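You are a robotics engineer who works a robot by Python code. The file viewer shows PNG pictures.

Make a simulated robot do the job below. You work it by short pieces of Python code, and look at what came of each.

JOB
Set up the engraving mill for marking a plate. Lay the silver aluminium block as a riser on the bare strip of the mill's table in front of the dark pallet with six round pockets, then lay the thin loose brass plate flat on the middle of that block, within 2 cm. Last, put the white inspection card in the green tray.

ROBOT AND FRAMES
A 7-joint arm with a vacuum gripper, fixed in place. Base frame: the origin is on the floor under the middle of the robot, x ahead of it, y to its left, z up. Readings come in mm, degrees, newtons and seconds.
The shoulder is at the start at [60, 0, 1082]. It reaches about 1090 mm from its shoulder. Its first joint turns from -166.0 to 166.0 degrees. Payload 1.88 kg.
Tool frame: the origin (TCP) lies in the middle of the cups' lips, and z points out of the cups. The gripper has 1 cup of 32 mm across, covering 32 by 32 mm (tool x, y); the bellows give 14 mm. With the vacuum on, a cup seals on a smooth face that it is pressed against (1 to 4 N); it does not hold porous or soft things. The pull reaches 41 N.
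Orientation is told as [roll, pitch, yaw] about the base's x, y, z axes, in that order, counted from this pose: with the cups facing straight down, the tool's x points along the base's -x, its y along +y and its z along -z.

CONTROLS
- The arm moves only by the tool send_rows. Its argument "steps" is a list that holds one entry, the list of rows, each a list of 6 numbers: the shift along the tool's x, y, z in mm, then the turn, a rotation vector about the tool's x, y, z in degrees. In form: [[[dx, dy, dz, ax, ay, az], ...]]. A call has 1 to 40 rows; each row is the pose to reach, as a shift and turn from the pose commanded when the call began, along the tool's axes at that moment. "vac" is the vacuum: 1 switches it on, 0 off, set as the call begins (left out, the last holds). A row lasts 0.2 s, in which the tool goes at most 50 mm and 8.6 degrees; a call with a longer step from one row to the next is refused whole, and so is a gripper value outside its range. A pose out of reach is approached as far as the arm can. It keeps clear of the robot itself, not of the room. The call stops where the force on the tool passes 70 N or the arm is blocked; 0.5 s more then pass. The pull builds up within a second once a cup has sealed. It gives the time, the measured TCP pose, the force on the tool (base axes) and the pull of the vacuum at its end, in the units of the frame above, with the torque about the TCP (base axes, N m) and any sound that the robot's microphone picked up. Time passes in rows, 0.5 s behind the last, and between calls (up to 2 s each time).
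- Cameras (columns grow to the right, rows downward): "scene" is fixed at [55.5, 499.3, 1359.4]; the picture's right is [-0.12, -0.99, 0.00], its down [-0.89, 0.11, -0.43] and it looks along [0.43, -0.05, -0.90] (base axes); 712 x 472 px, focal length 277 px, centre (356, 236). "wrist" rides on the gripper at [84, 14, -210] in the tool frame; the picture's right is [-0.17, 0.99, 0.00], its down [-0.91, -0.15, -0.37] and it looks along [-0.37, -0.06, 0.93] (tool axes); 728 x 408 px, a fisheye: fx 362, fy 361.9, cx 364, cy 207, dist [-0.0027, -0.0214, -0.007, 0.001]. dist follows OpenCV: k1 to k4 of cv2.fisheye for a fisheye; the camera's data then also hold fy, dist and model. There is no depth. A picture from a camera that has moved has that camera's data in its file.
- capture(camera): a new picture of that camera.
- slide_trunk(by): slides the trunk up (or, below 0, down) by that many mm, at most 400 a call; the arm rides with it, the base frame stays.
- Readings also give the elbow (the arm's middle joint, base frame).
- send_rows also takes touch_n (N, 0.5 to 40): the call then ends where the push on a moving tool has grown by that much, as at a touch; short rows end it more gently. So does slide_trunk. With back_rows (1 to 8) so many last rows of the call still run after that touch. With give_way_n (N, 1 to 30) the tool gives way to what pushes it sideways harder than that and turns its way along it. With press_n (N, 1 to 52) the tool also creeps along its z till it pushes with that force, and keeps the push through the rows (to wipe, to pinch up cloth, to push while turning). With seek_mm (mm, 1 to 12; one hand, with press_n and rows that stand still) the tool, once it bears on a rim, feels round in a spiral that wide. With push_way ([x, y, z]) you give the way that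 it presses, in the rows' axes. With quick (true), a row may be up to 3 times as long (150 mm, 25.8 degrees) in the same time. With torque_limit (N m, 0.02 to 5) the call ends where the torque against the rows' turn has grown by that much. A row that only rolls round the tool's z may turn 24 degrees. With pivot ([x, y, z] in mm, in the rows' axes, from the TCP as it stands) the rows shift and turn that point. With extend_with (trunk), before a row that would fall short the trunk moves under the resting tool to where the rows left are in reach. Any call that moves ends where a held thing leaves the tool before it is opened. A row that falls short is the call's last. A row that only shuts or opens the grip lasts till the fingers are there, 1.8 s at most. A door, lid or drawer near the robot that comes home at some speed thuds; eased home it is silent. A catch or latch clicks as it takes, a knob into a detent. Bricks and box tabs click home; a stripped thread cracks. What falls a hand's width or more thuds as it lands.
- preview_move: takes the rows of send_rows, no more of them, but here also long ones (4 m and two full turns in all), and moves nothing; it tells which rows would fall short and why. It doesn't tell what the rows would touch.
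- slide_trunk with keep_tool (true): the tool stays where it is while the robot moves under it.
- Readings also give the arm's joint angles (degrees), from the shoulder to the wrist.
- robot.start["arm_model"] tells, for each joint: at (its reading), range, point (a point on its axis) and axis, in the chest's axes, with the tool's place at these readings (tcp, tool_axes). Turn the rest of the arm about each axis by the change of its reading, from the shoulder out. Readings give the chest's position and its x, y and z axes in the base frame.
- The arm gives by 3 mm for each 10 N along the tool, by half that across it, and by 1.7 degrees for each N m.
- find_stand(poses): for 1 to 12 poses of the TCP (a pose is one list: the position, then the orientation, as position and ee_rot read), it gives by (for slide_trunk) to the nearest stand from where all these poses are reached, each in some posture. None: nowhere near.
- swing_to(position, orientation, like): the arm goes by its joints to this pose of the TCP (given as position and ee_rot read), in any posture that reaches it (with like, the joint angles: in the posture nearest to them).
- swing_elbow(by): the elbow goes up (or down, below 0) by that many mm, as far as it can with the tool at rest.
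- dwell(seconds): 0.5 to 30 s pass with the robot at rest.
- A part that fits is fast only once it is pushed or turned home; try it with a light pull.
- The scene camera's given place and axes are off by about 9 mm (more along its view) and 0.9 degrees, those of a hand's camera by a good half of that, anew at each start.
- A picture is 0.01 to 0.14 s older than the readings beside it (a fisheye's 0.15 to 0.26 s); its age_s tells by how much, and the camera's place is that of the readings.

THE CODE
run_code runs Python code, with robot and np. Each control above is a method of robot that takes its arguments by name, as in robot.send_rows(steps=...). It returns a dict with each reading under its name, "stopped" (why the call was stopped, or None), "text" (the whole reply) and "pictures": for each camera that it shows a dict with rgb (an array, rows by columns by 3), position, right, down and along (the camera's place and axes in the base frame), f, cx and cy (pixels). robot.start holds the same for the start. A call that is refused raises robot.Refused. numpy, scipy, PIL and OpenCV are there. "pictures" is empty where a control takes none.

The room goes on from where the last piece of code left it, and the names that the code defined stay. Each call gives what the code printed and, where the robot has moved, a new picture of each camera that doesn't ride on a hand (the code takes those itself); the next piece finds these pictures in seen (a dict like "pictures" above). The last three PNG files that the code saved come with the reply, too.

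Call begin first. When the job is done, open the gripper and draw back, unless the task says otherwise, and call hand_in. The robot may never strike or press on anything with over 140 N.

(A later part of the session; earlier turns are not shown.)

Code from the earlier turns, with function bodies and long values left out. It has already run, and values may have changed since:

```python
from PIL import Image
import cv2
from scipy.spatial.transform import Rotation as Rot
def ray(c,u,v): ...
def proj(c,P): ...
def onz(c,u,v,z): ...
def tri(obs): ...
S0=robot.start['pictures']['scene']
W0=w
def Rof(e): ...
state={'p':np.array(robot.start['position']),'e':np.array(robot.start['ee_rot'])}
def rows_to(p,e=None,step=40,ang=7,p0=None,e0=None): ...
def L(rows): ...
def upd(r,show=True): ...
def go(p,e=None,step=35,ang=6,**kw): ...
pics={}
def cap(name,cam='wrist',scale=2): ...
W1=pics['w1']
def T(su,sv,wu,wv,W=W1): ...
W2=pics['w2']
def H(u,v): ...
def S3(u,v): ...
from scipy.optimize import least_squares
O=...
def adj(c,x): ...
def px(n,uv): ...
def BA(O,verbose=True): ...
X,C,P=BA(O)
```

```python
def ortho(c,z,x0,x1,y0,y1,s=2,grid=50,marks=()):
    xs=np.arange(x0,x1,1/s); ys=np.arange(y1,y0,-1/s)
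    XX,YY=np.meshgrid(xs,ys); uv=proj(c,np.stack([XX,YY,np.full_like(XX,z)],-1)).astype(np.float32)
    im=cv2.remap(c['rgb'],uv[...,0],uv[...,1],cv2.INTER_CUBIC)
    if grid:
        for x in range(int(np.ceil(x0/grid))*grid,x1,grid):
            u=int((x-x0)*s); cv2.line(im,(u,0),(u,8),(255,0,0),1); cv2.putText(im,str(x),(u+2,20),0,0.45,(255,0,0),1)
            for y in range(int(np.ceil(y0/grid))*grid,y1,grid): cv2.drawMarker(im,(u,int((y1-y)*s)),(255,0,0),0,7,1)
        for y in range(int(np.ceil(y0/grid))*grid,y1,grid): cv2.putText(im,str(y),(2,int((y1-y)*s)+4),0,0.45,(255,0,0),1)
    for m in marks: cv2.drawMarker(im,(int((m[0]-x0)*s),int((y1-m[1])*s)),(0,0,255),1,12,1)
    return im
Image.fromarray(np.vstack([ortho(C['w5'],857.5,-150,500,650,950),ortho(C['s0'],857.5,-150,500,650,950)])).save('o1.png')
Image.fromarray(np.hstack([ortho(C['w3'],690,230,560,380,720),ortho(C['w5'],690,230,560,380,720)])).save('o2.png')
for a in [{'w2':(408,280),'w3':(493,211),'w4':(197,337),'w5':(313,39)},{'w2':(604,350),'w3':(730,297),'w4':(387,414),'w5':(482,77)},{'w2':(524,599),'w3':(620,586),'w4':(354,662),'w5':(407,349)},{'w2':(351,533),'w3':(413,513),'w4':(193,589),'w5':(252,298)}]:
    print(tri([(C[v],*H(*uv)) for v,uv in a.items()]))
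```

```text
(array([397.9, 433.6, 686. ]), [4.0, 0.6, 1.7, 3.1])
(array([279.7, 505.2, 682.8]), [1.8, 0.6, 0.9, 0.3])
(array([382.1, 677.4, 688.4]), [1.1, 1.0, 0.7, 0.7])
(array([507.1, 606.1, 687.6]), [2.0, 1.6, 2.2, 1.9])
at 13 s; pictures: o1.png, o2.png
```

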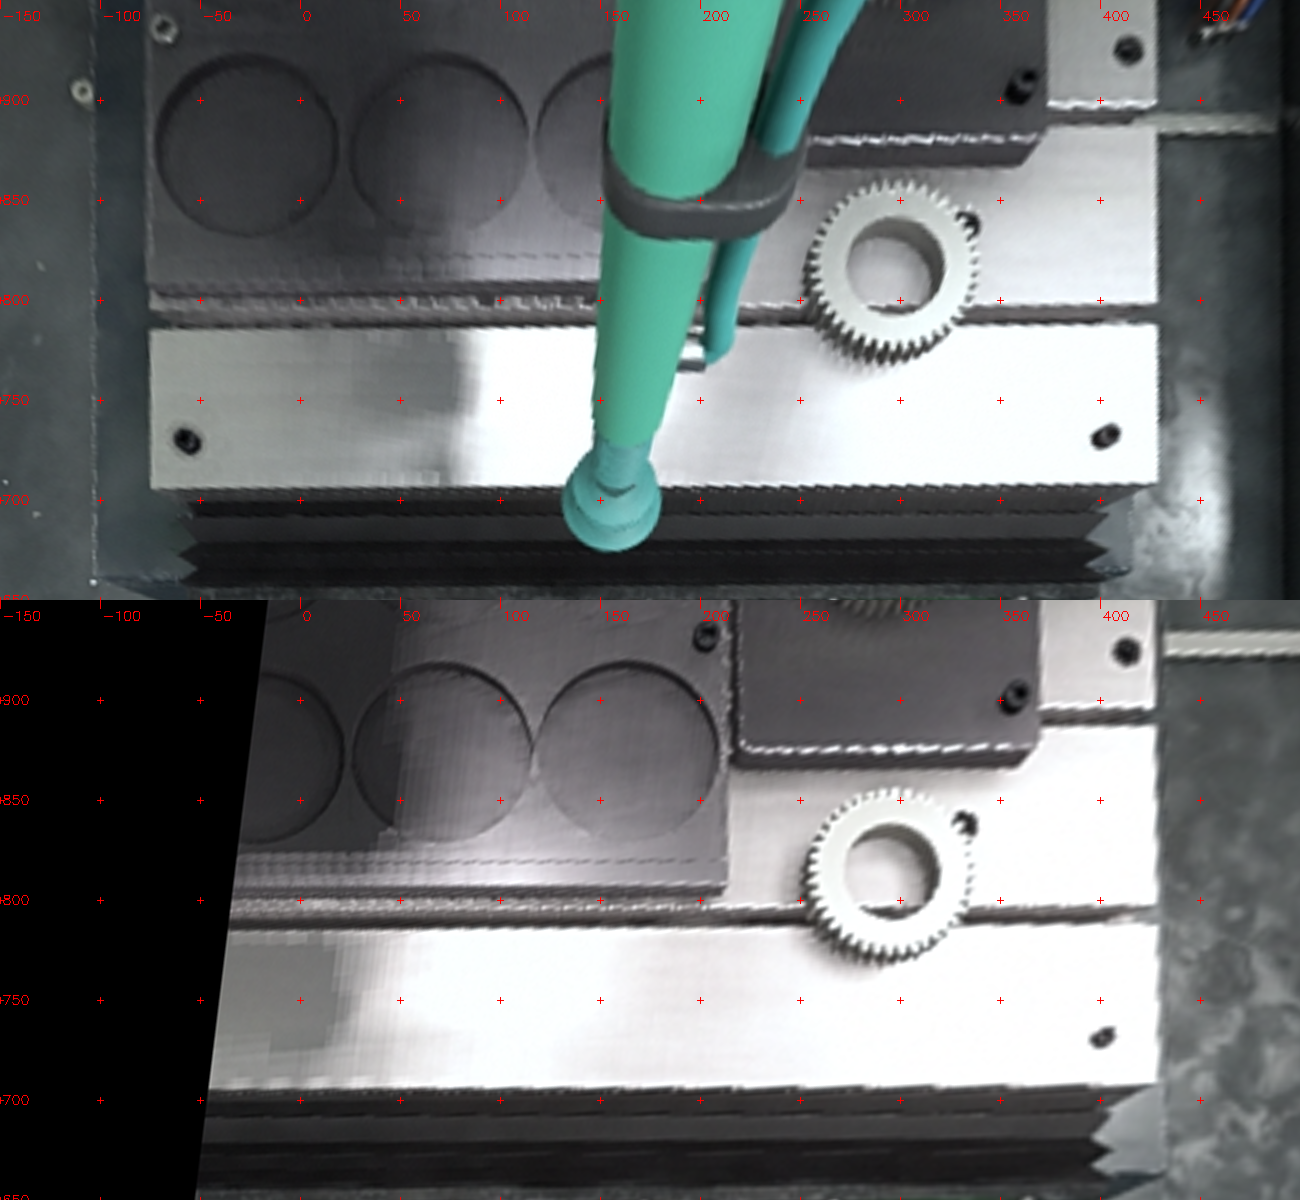

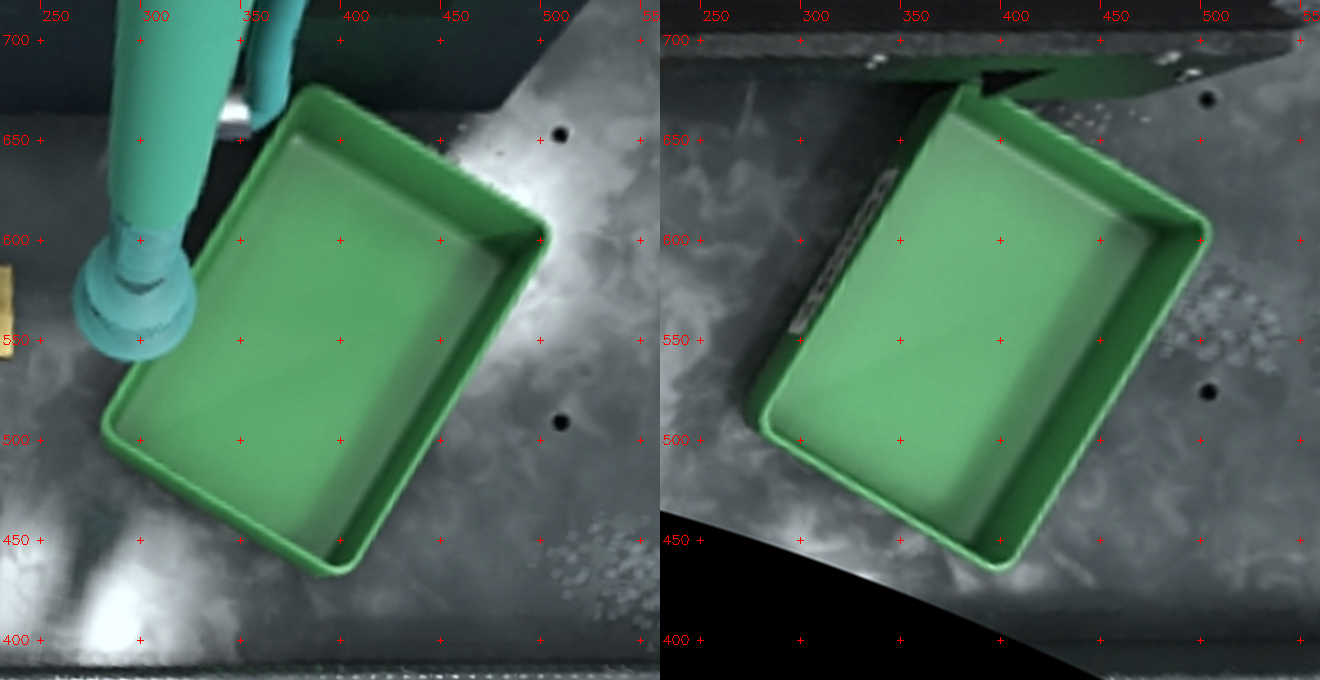

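```python
def cc(c): return adj(c,X[6:12])
go([200,600,925],[0,0,90])
go([200,480,830],[0,0,90])
go([168,458.3,725],[0,0,90]); 
go([168,458.3,705],[0,0,90]); robot.dwell(seconds=0.5); c=cc(cap('w6'))
Image.fromarray(ortho(c,672,80,260,400,630,s=4,marks=[state['p']])).save('o1.png')
```

```text
{'stopped': None, 'time_s': 14.0, 'position': [200.2, 600.1, 923.7], 'ee_rot': [0.3, -0.5, 89.8], 'force': [0.2, -0.1, 0.0], 'moment': [0.02, -0.01, -0.02], 'pull': 0.1, 'joint angles': [-76.6, 26.9, 16.8, 74.1, -19.7, 72.6, -33.6], 'elbow': [121.3, 247.4, 1377.8], 'chest position': [-1.3, 2.6, 1081.9]} []
{'stopped': None, 'time_s': 15.4, 'position': [203.4, 477.5, 830.0], 'ee_rot': [-0.2, 0.1, 90.3], 'force': [0.1, 0.1, 0.4], 'moment': [0.01, -0.01, -0.02], 'pull': 0.1, 'joint angles': [-73.3, 13.7, 29.1, 94.7, -13.3, 49.6, -29.8], 'elbow': [120.6, 199.8, 1391.6], 'chest position': [-1.3, 2.3, 1081.9]} []
{'stopped': None, 'time_s': 16.7, 'position': [167.7, 459.3, 725.0], 'ee_rot': [-0.1, 0.1, 90.0], 'force': [-0.2, -0.3, 0.3], 'moment': [-0.02, 0.0, -0.02], 'pull': 0.0, 'joint angles': [-76.9, 19.0, 36.9, 95.0, -8.8, 33.9, -21.7], 'elbow': [114.1, 245.1, 1347.8], 'chest position': [-1.3, 2.4, 1081.9]} []
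{'stopped': None, 'time_s': 17.4, 'position': [166.9, 458.5, 706.1], 'ee_rot': [0.0, 0.2, 90.0], 'force': [0.5, -0.1, 0.0], 'moment': [0.02, 0.01, -0.01], 'pull': 0.0, 'joint angles': [-76.9, 21.0, 37.9, 93.9, -8.2, 31.7, -21.1], 'elbow': [121.7, 257.8, 1335.8], 'chest position': [-1.3, 2.4, 1081.9]} []
at 18 s; pictures: scene, w6.png, o1.png
```

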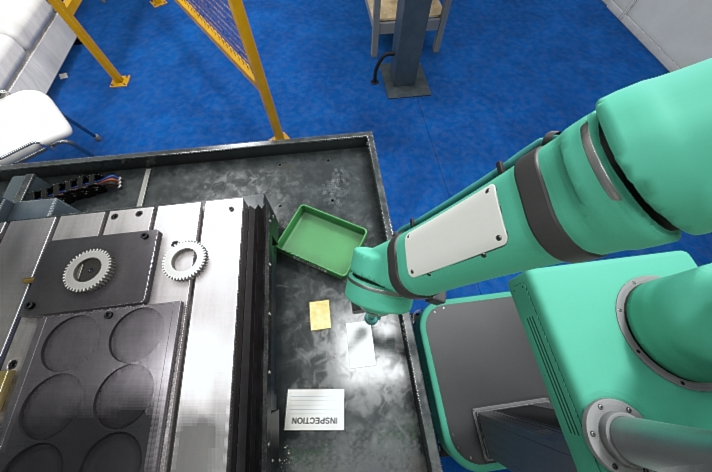

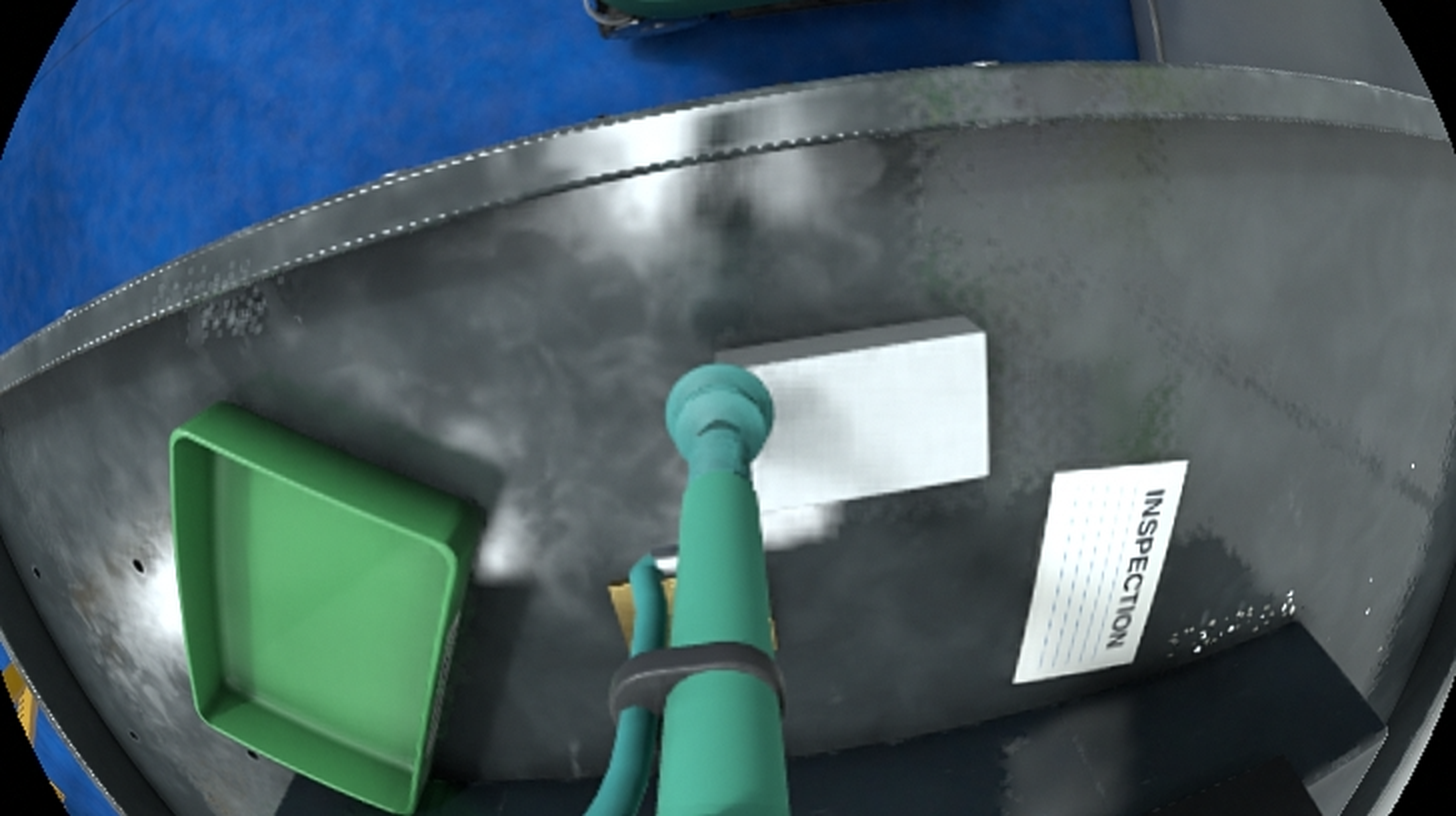

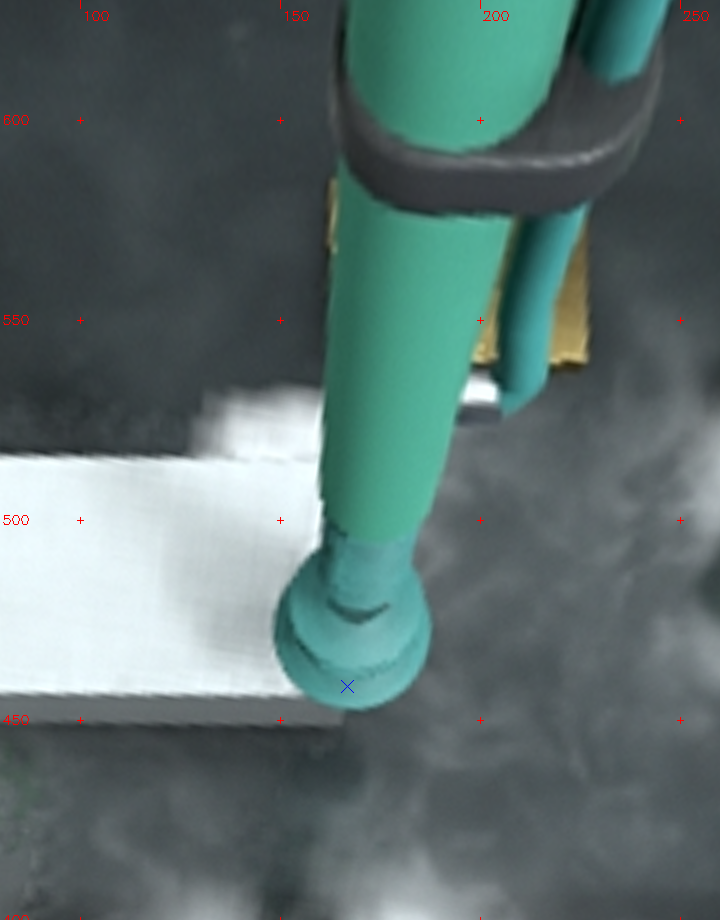

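```python
go([190,470,780],[0,0,90]); robot.dwell(seconds=1.0); c7=cc(cap('w7'))
robot.dwell(seconds=2.0); c8=cc(cap('w8'))
s1=adj(cap('s1','scene',3),X[:6])
Image.fromarray(np.hstack([ortho(c7,672,30,260,400,630,s=3),ortho(c8,672,30,260,400,630,s=3)])).save('o1.png')
Image.fromarray(ortho(s1,653,-100,560,380,700,s=2)).save('o2.png')
Image.fromarray(c8['rgb']).resize((1456,816),Image.LANCZOS).save('w8.png')
```

```text
{'stopped': None, 'time_s': 19.0, 'position': [190.2, 471.2, 779.1], 'ee_rot': [0.0, 0.0, 90.0], 'force': [-0.3, 0.1, 0.6], 'moment': [0.0, -0.01, 0.01], 'pull': 0.0, 'joint angles': [-74.4, 15.9, 33.1, 95.1, -10.7, 41.6, -26.4], 'elbow': [122.4, 219.7, 1373.9], 'chest position': [-1.3, 2.4, 1081.9]} []
at 22 s; pictures: scene, o1.png, o2.png, w8.png
```

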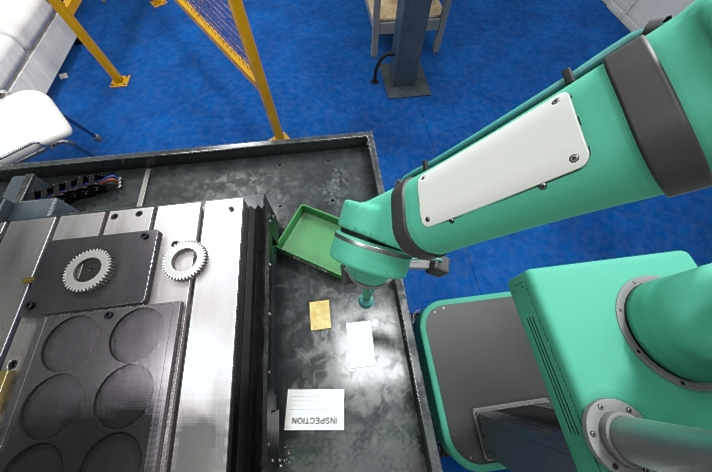

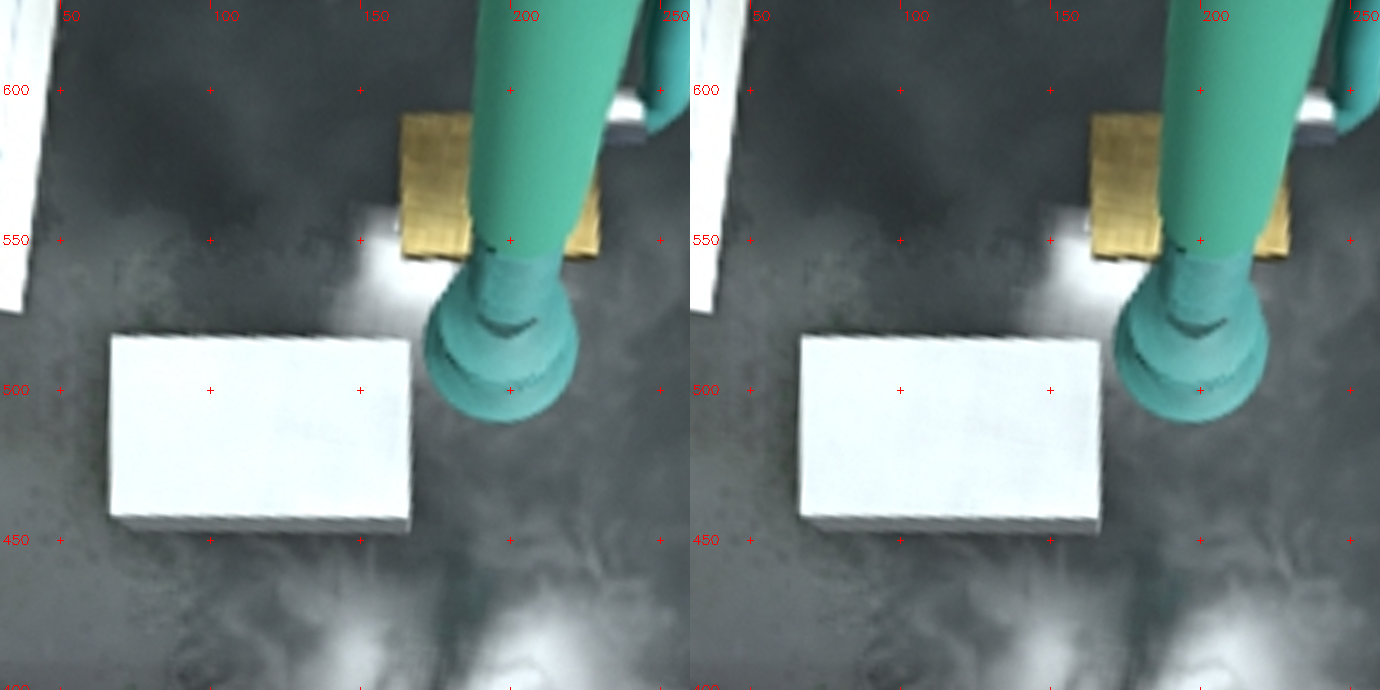

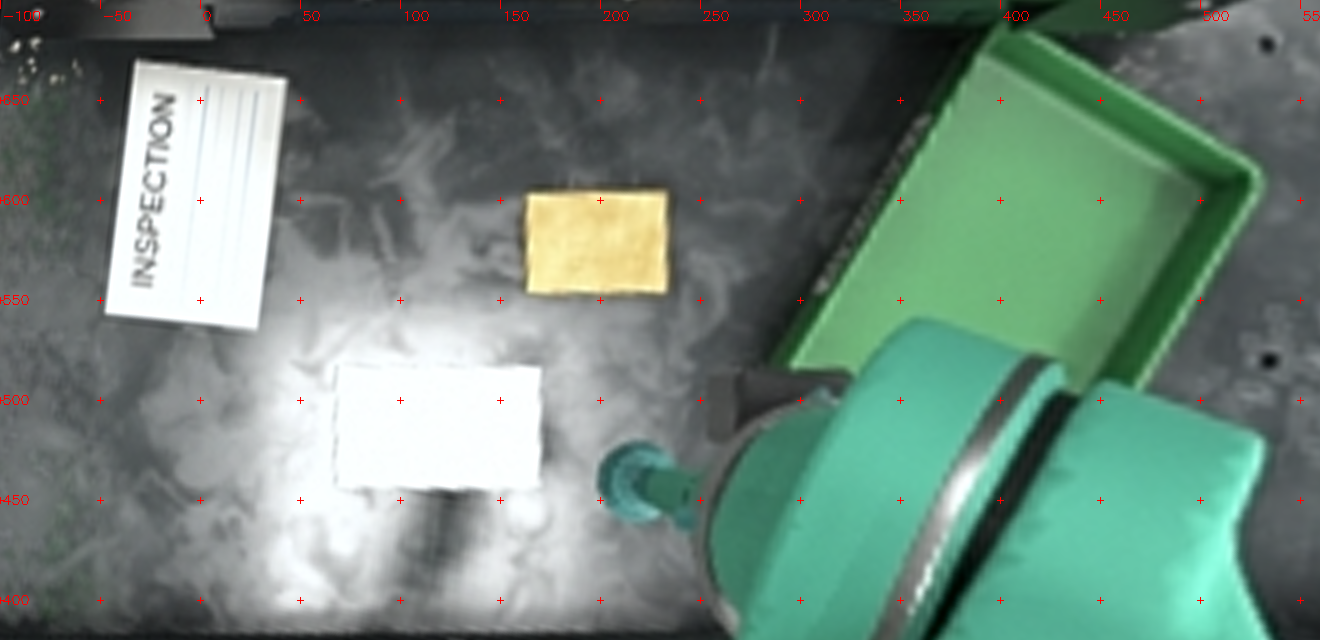

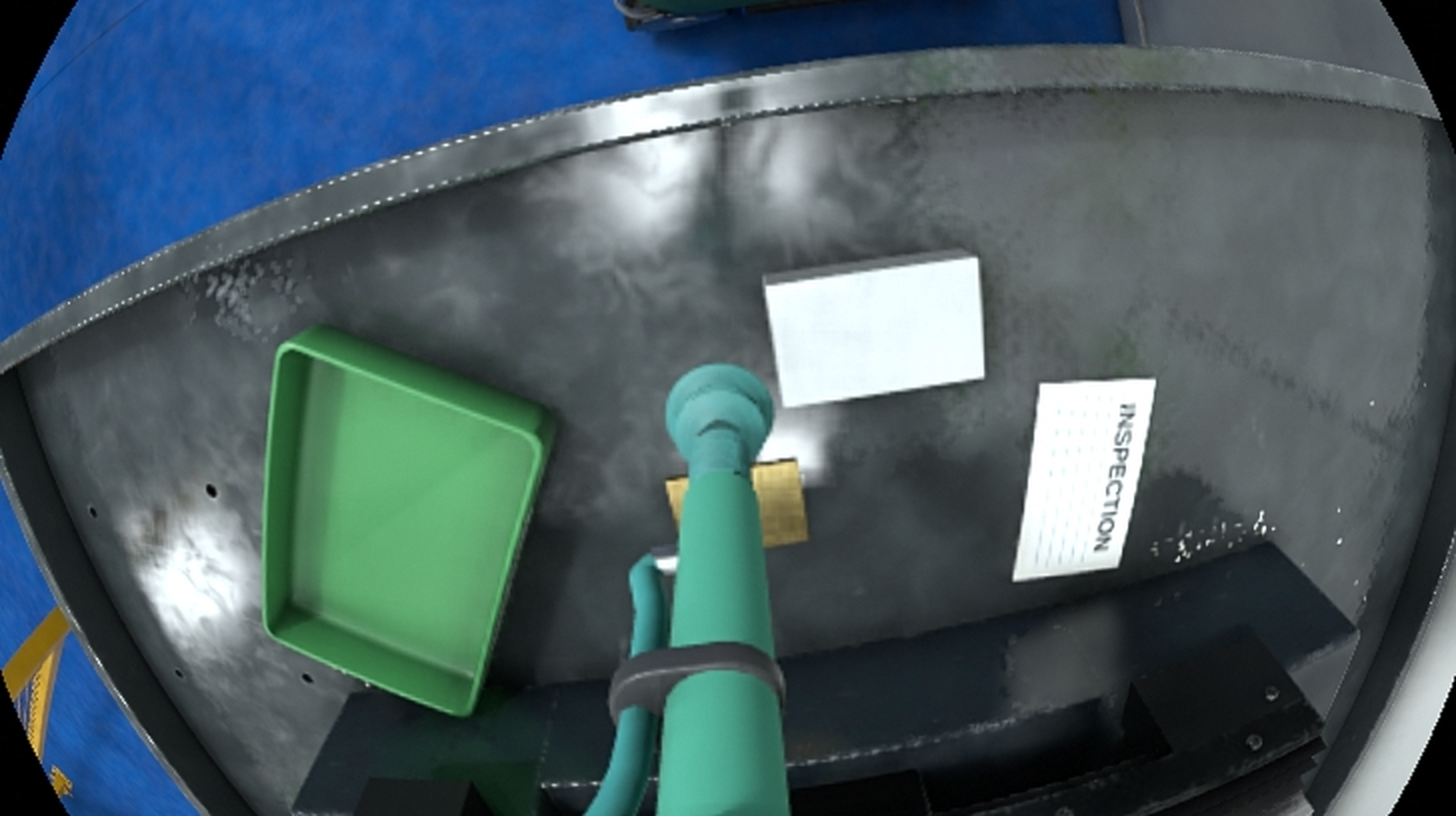

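```python
go([116.7,487,730],[0,0,90]); go([116.7,487,697],[0,0,90]); robot.dwell(seconds=0.7); c=cc(cap('w9'))
Image.fromarray(ortho(c,672,30,260,420,600,s=4,marks=[state['p']])).save('o1.png')
```

```text
{'stopped': None, 'time_s': 23.1, 'position': [116.1, 485.3, 730.6], 'ee_rot': [-0.3, 0.2, 90.0], 'force': [-0.3, 0.3, 0.6], 'moment': [0.03, 0.03, -0.05], 'pull': 0.0, 'joint angles': [-83.5, 20.3, 36.1, 92.6, -9.6, 35.9, -15.4], 'elbow': [85.3, 256.0, 1344.4], 'chest position': [-1.4, 2.4, 1081.9]} []
{'stopped': None, 'time_s': 23.8, 'position': [116.7, 486.0, 696.0], 'ee_rot': [0.4, 0.1, 90.0], 'force': [-0.1, 0.3, 0.4], 'moment': [0.02, -0.01, -0.01], 'pull': 0.0, 'joint angles': [-83.1, 24.0, 37.7, 90.4, -7.5, 32.4, -15.8], 'elbow': [91.4, 273.5, 1322.0], 'chest position': [-1.4, 2.5, 1081.9]} []
at 25 s; pictures: scene, w9.png, o1.png
```

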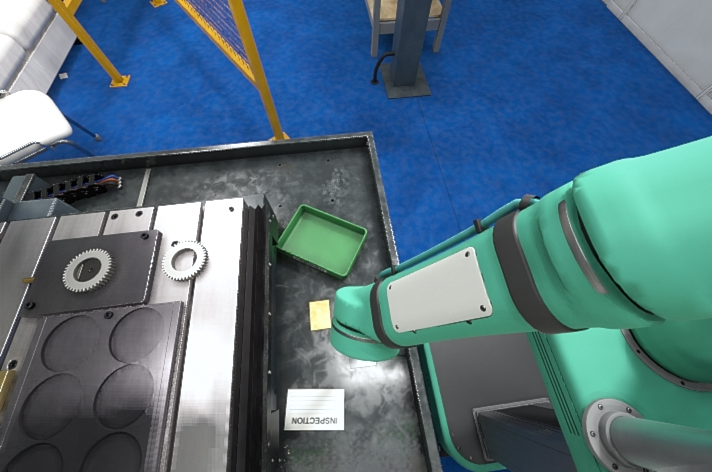

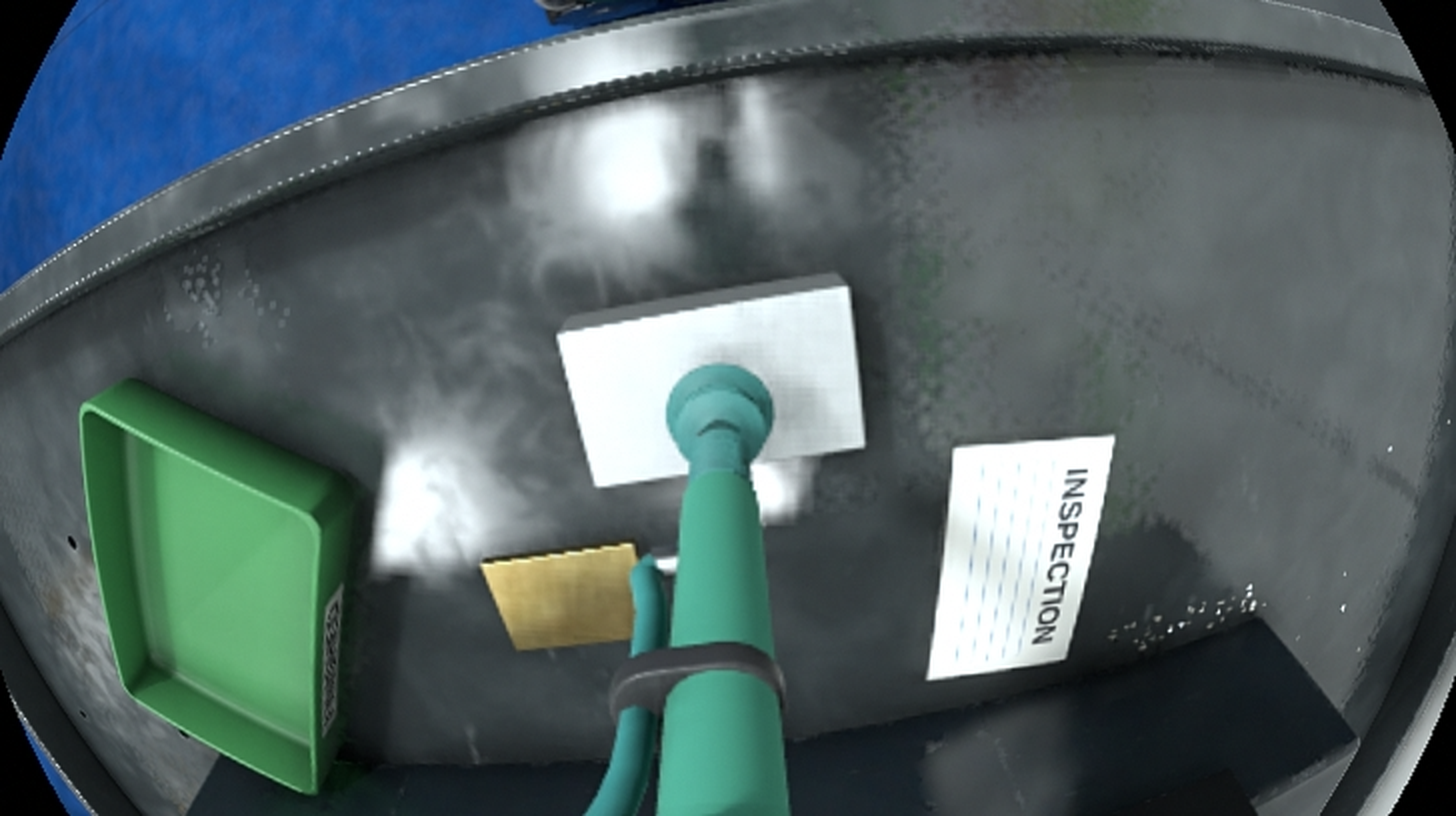

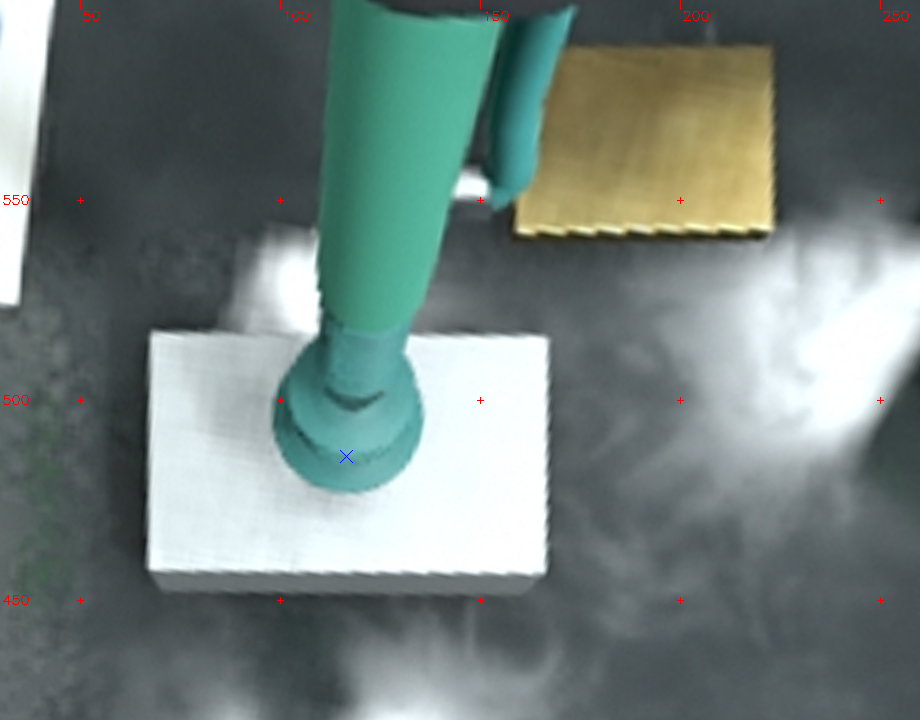

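```python
def down(dist,touch=3,step=2.0,**kw):
    n=int(np.ceil(dist/step)); 
    return upd(robot.send_rows(steps=L([[0,0,dist*(i+1)/n,0,0,0] for i in range(n)]),touch_n=touch,**kw))
def hold(n=4,**kw): return upd(robot.send_rows(steps=L([[0]*6]*n),**kw))
f0=upd(robot.dwell(seconds=0.6))
r=down(36,touch=3)
r=hold(5,vac=1)
cap('w10')
```

```text
{'stopped': None, 'time_s': 25.1, 'position': [116.4, 485.9, 696.2], 'ee_rot': [0.4, 0.0, 90.0], 'force': [0.0, 0.3, -0.4], 'moment': [-0.03, 0.01, 0.0], 'pull': 0.1, 'joint angles': [-83.1, 24.0, 37.7, 90.4, -7.5, 32.4, -15.8], 'elbow': [92.7, 274.6, 1320.9], 'chest position': [-1.4, 2.5, 1081.9]} []
{'stopped': None, 'time_s': 29.1, 'position': [116.2, 486.9, 661.3], 'ee_rot': [0.4, 0.0, 90.0], 'force': [1.0, -1.0, 1.2], 'moment': [0.01, 0.0, -0.01], 'pull': 0.1, 'joint angles': [-83.2, 28.0, 39.0, 87.8, -6.6, 29.2, -14.9], 'elbow': [92.8, 290.9, 1298.6], 'chest position': [-1.4, 2.5, 1081.9]} []
{'stopped': None, 'time_s': 31.5, 'position': [116.3, 487.2, 660.9], 'ee_rot': [0.1, -0.5, 90.0], 'force': [-0.1, -1.6, 2.1], 'moment': [0.03, 0.01, 0.01], 'pull': 40.6, 'joint angles': [-83.2, 27.9, 39.2, 87.8, -6.5, 28.6, -14.7], 'elbow': [92.8, 290.9, 1298.6], 'chest position': [-0.3, 0.3, 1081.1]} []
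at 31 s; pictures: scene, w10.png
```

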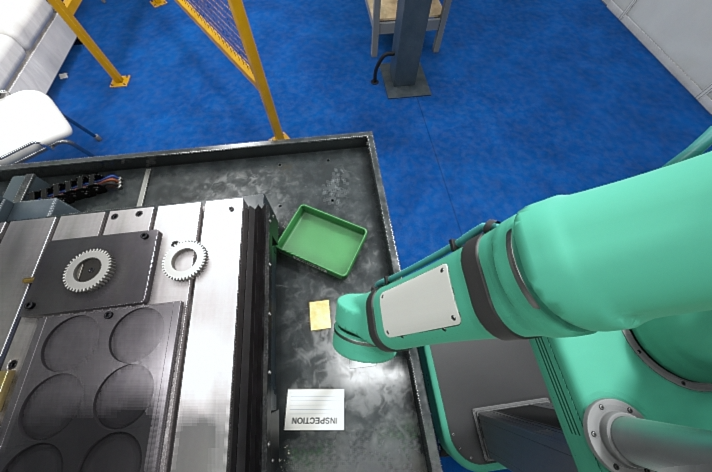

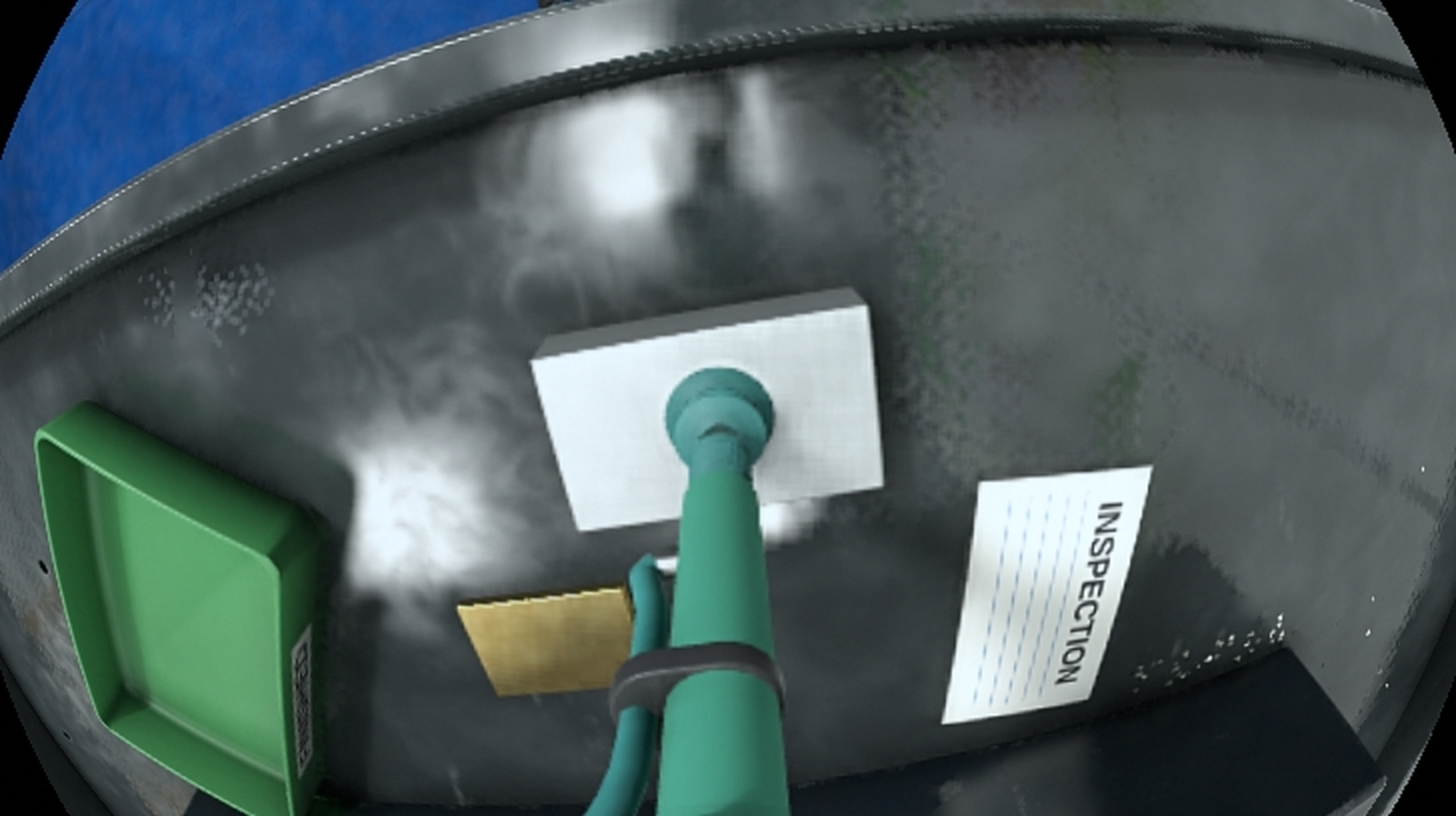

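```python
go([116.3,487,700],[0,0,90],step=8)
upd(robot.dwell(seconds=1.0)); cap('w11')
go([160,520,800],[0,0,90],step=18)
upd(robot.dwell(seconds=0.6)); cap('w12')
```

```text
{'stopped': None, 'time_s': 33.0, 'position': [115.1, 488.7, 700.7], 'ee_rot': [0.3, 0.2, 89.9], 'force': [-0.1, -0.2, -3.7], 'moment': [-0.04, 0.0, 0.0], 'pull': 40.6, 'joint angles': [-83.3, 24.0, 37.3, 90.0, -7.9, 33.5, -15.8], 'elbow': [94.3, 270.8, 1324.4], 'chest position': [-0.3, 0.6, 1081.1]} []
{'stopped': None, 'time_s': 34.0, 'position': [115.1, 488.6, 700.6], 'ee_rot': [0.3, 0.2, 89.9], 'force': [0.4, -1.0, -4.6], 'moment': [-0.03, 0.04, -0.01], 'pull': 40.4, 'joint angles': [-83.3, 24.0, 37.3, 90.0, -7.9, 33.5, -15.8], 'elbow': [91.5, 273.3, 1325.8], 'chest position': [-0.3, 0.6, 1081.1]} []
{'stopped': None, 'time_s': 35.7, 'position': [160.4, 520.3, 800.1], 'ee_rot': [-0.2, 0.2, 90.0], 'force': [-0.1, 0.4, -4.3], 'moment': [0.0, -0.01, -0.02], 'pull': 40.5, 'joint angles': [-79.0, 20.0, 29.8, 88.3, -13.0, 48.8, -23.5], 'elbow': [107.1, 238.4, 1366.5], 'chest position': [-0.3, 0.5, 1081.1]} []
{'stopped': None, 'time_s': 36.3, 'position': [160.2, 520.2, 799.6], 'ee_rot': [-0.2, 0.2, 90.0], 'force': [0.6, 0.6, -4.9], 'moment': [0.01, 0.0, 0.05], 'pull': 40.8, 'joint angles': [-79.1, 20.0, 29.9, 88.3, -13.0, 48.7, -23.5], 'elbow': [105.4, 239.2, 1365.4], 'chest position': [-0.3, 0.5, 1081.1]} []
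at 36 s; pictures: scene, w11.png, w12.png
```

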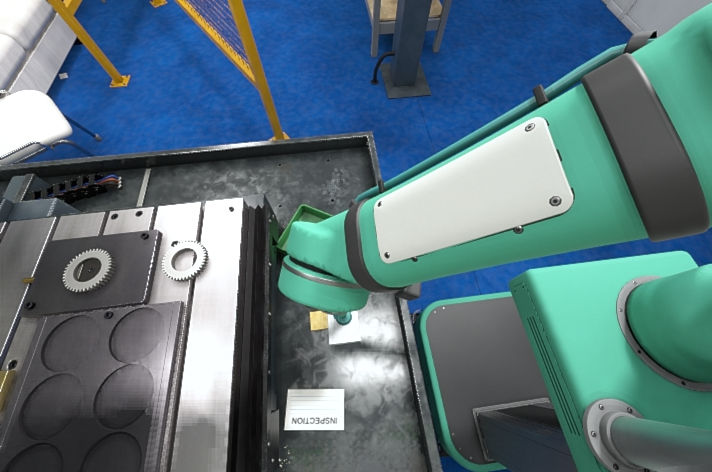

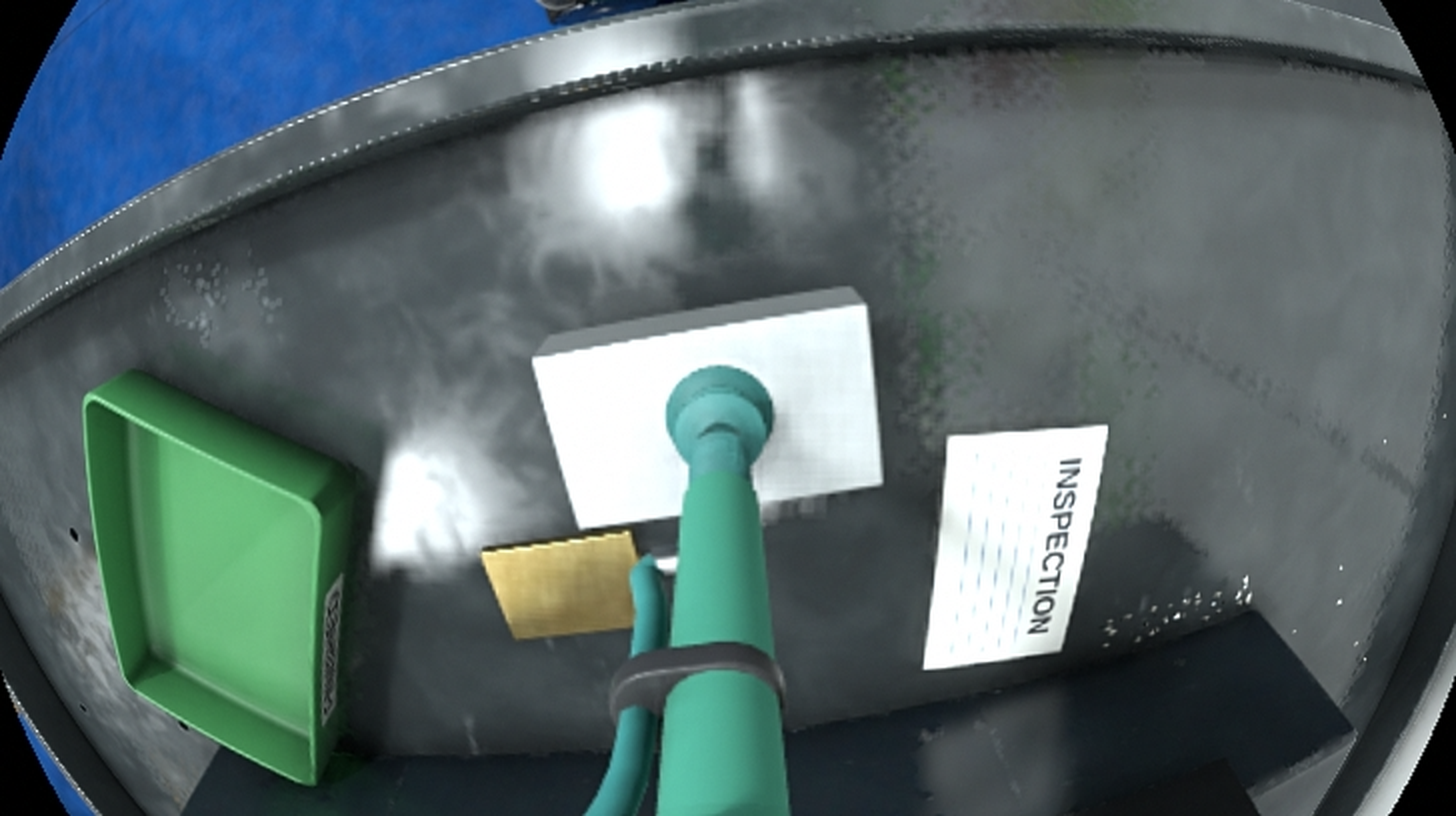

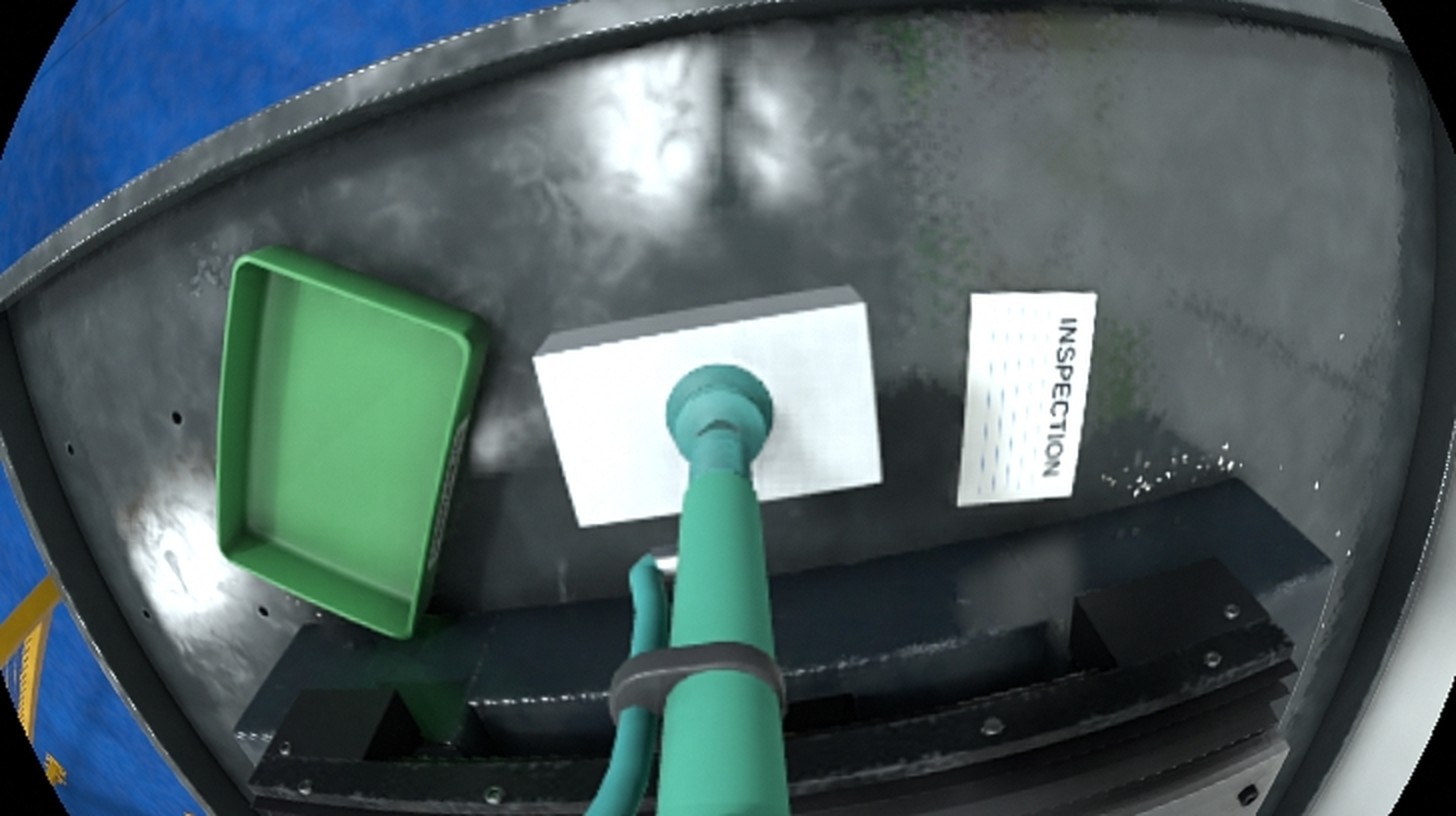

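```python
c=cc(pics['w12']); p=state['p']
for dz in [0,3,6,9]:
    q=np.array([onz(c,*H(*uv),p[2]+dz) for uv in [(533,357),(581,527),(882,482),(864,302)]])
    print(dz,(q.mean(0)-p).round(1),np.linalg.norm(q-np.roll(q,1,0),axis=1).round(1), np.degrees(np.arctan2(*(q[0]-q[3]+q[1]-q[2])[1::-1])).round(1))
    for t in [15,20,25]: print('   ',t,(proj(c,q[3]-[0,0,t])*2+.5).round(0),(proj(c,q[0]-[0,0,t])*2+.5).round(0))
go([170,560,915],[0,0,90],step=20)
go([150,690,915],[0,0,90],step=20)
go([75,745,912],[0,0,90.5],step=15)
upd(robot.dwell(seconds=0.8)); c=cc(cap('w13'))
Image.fromarray(ortho(c,857.5,-120,350,660,930,s=3,marks=[state['p']])).save('o1.png')
```

```text
0 [1.6 2.2 0. ] [103.   61.8 103.   61.7] -0.2
    15 [855. 291.] [544. 343.]
    20 [853. 288.] [548. 339.]
    25 [850. 285.] [551. 335.]
3 [1.3 1.  3. ] [101.5  60.9 101.5  60.8] -0.2
    15 [855. 291.] [544. 343.]
    20 [853. 288.] [548. 339.]
    25 [850. 285.] [551. 335.]
6 [ 1.  -0.3  6. ] [100.1  60.  100.   59.9] -0.2
    15 [855. 291.] [544. 343.]
    20 [852. 288.] [548. 339.]
    25 [850. 284.] [551. 334.]
9 [ 0.8 -1.5  9. ] [98.6 59.2 98.5 59. ] -0.2
    15 [855. 291.] [545. 343.]
    20 [852. 287.] [548. 338.]
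    25 [850. 284.] [552. 334.]
{'stopped': None, 'time_s': 38.2, 'position': [172.1, 559.8, 914.5], 'ee_rot': [0.3, -0.2, 90.0], 'force': [0.0, 0.3, -4.1], 'moment': [0.04, -0.01, -0.02], 'pull': 40.3, 'joint angles': [-78.5, 19.5, 21.1, 81.9, -18.0, 67.2, -30.1], 'elbow': [103.5, 220.2, 1394.2], 'chest position': [-0.3, 0.5, 1081.1]} []
{'stopped': None, 'time_s': 40.2, 'position': [147.9, 689.7, 914.3], 'ee_rot': [-0.3, 0.0, 90.0], 'force': [0.2, -0.2, -4.1], 'moment': [0.01, 0.01, -0.02], 'pull': 40.5, 'joint angles': [-82.7, 43.5, 10.6, 55.2, -24.5, 84.0, -31.4], 'elbow': [103.2, 319.9, 1312.6], 'chest position': [-0.2, 0.6, 1081.1]} []
{'stopped': None, 'time_s': 42.2, 'position': [76.6, 746.6, 913.9], 'ee_rot': [0.1, -0.2, 90.5], 'force': [-0.1, -0.2, -4.4], 'moment': [-0.01, 0.0, 0.01], 'pull': 40.9, 'joint angles': [-88.6, 58.1, 2.8, 39.2, -28.7, 95.4, -30.6], 'elbow': [69.4, 359.5, 1248.0], 'chest position': [-0.3, 0.6, 1081.1]} []
{'stopped': None, 'time_s': 43.0, 'position': [76.6, 746.5, 914.0], 'ee_rot': [0.1, -0.2, 90.5], 'force': [-0.1, 0.1, -4.8], 'moment': [-0.06, 0.01, 0.01], 'pull': 40.8, 'joint angles': [-88.6, 58.1, 2.8, 39.2, -28.7, 95.4, -30.6], 'elbow': [69.4, 359.5, 1248.0], 'chest position': [-0.3, 0.6, 1081.1]} []
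at 43 s; pictures: scene, w13.png, o1.png
```

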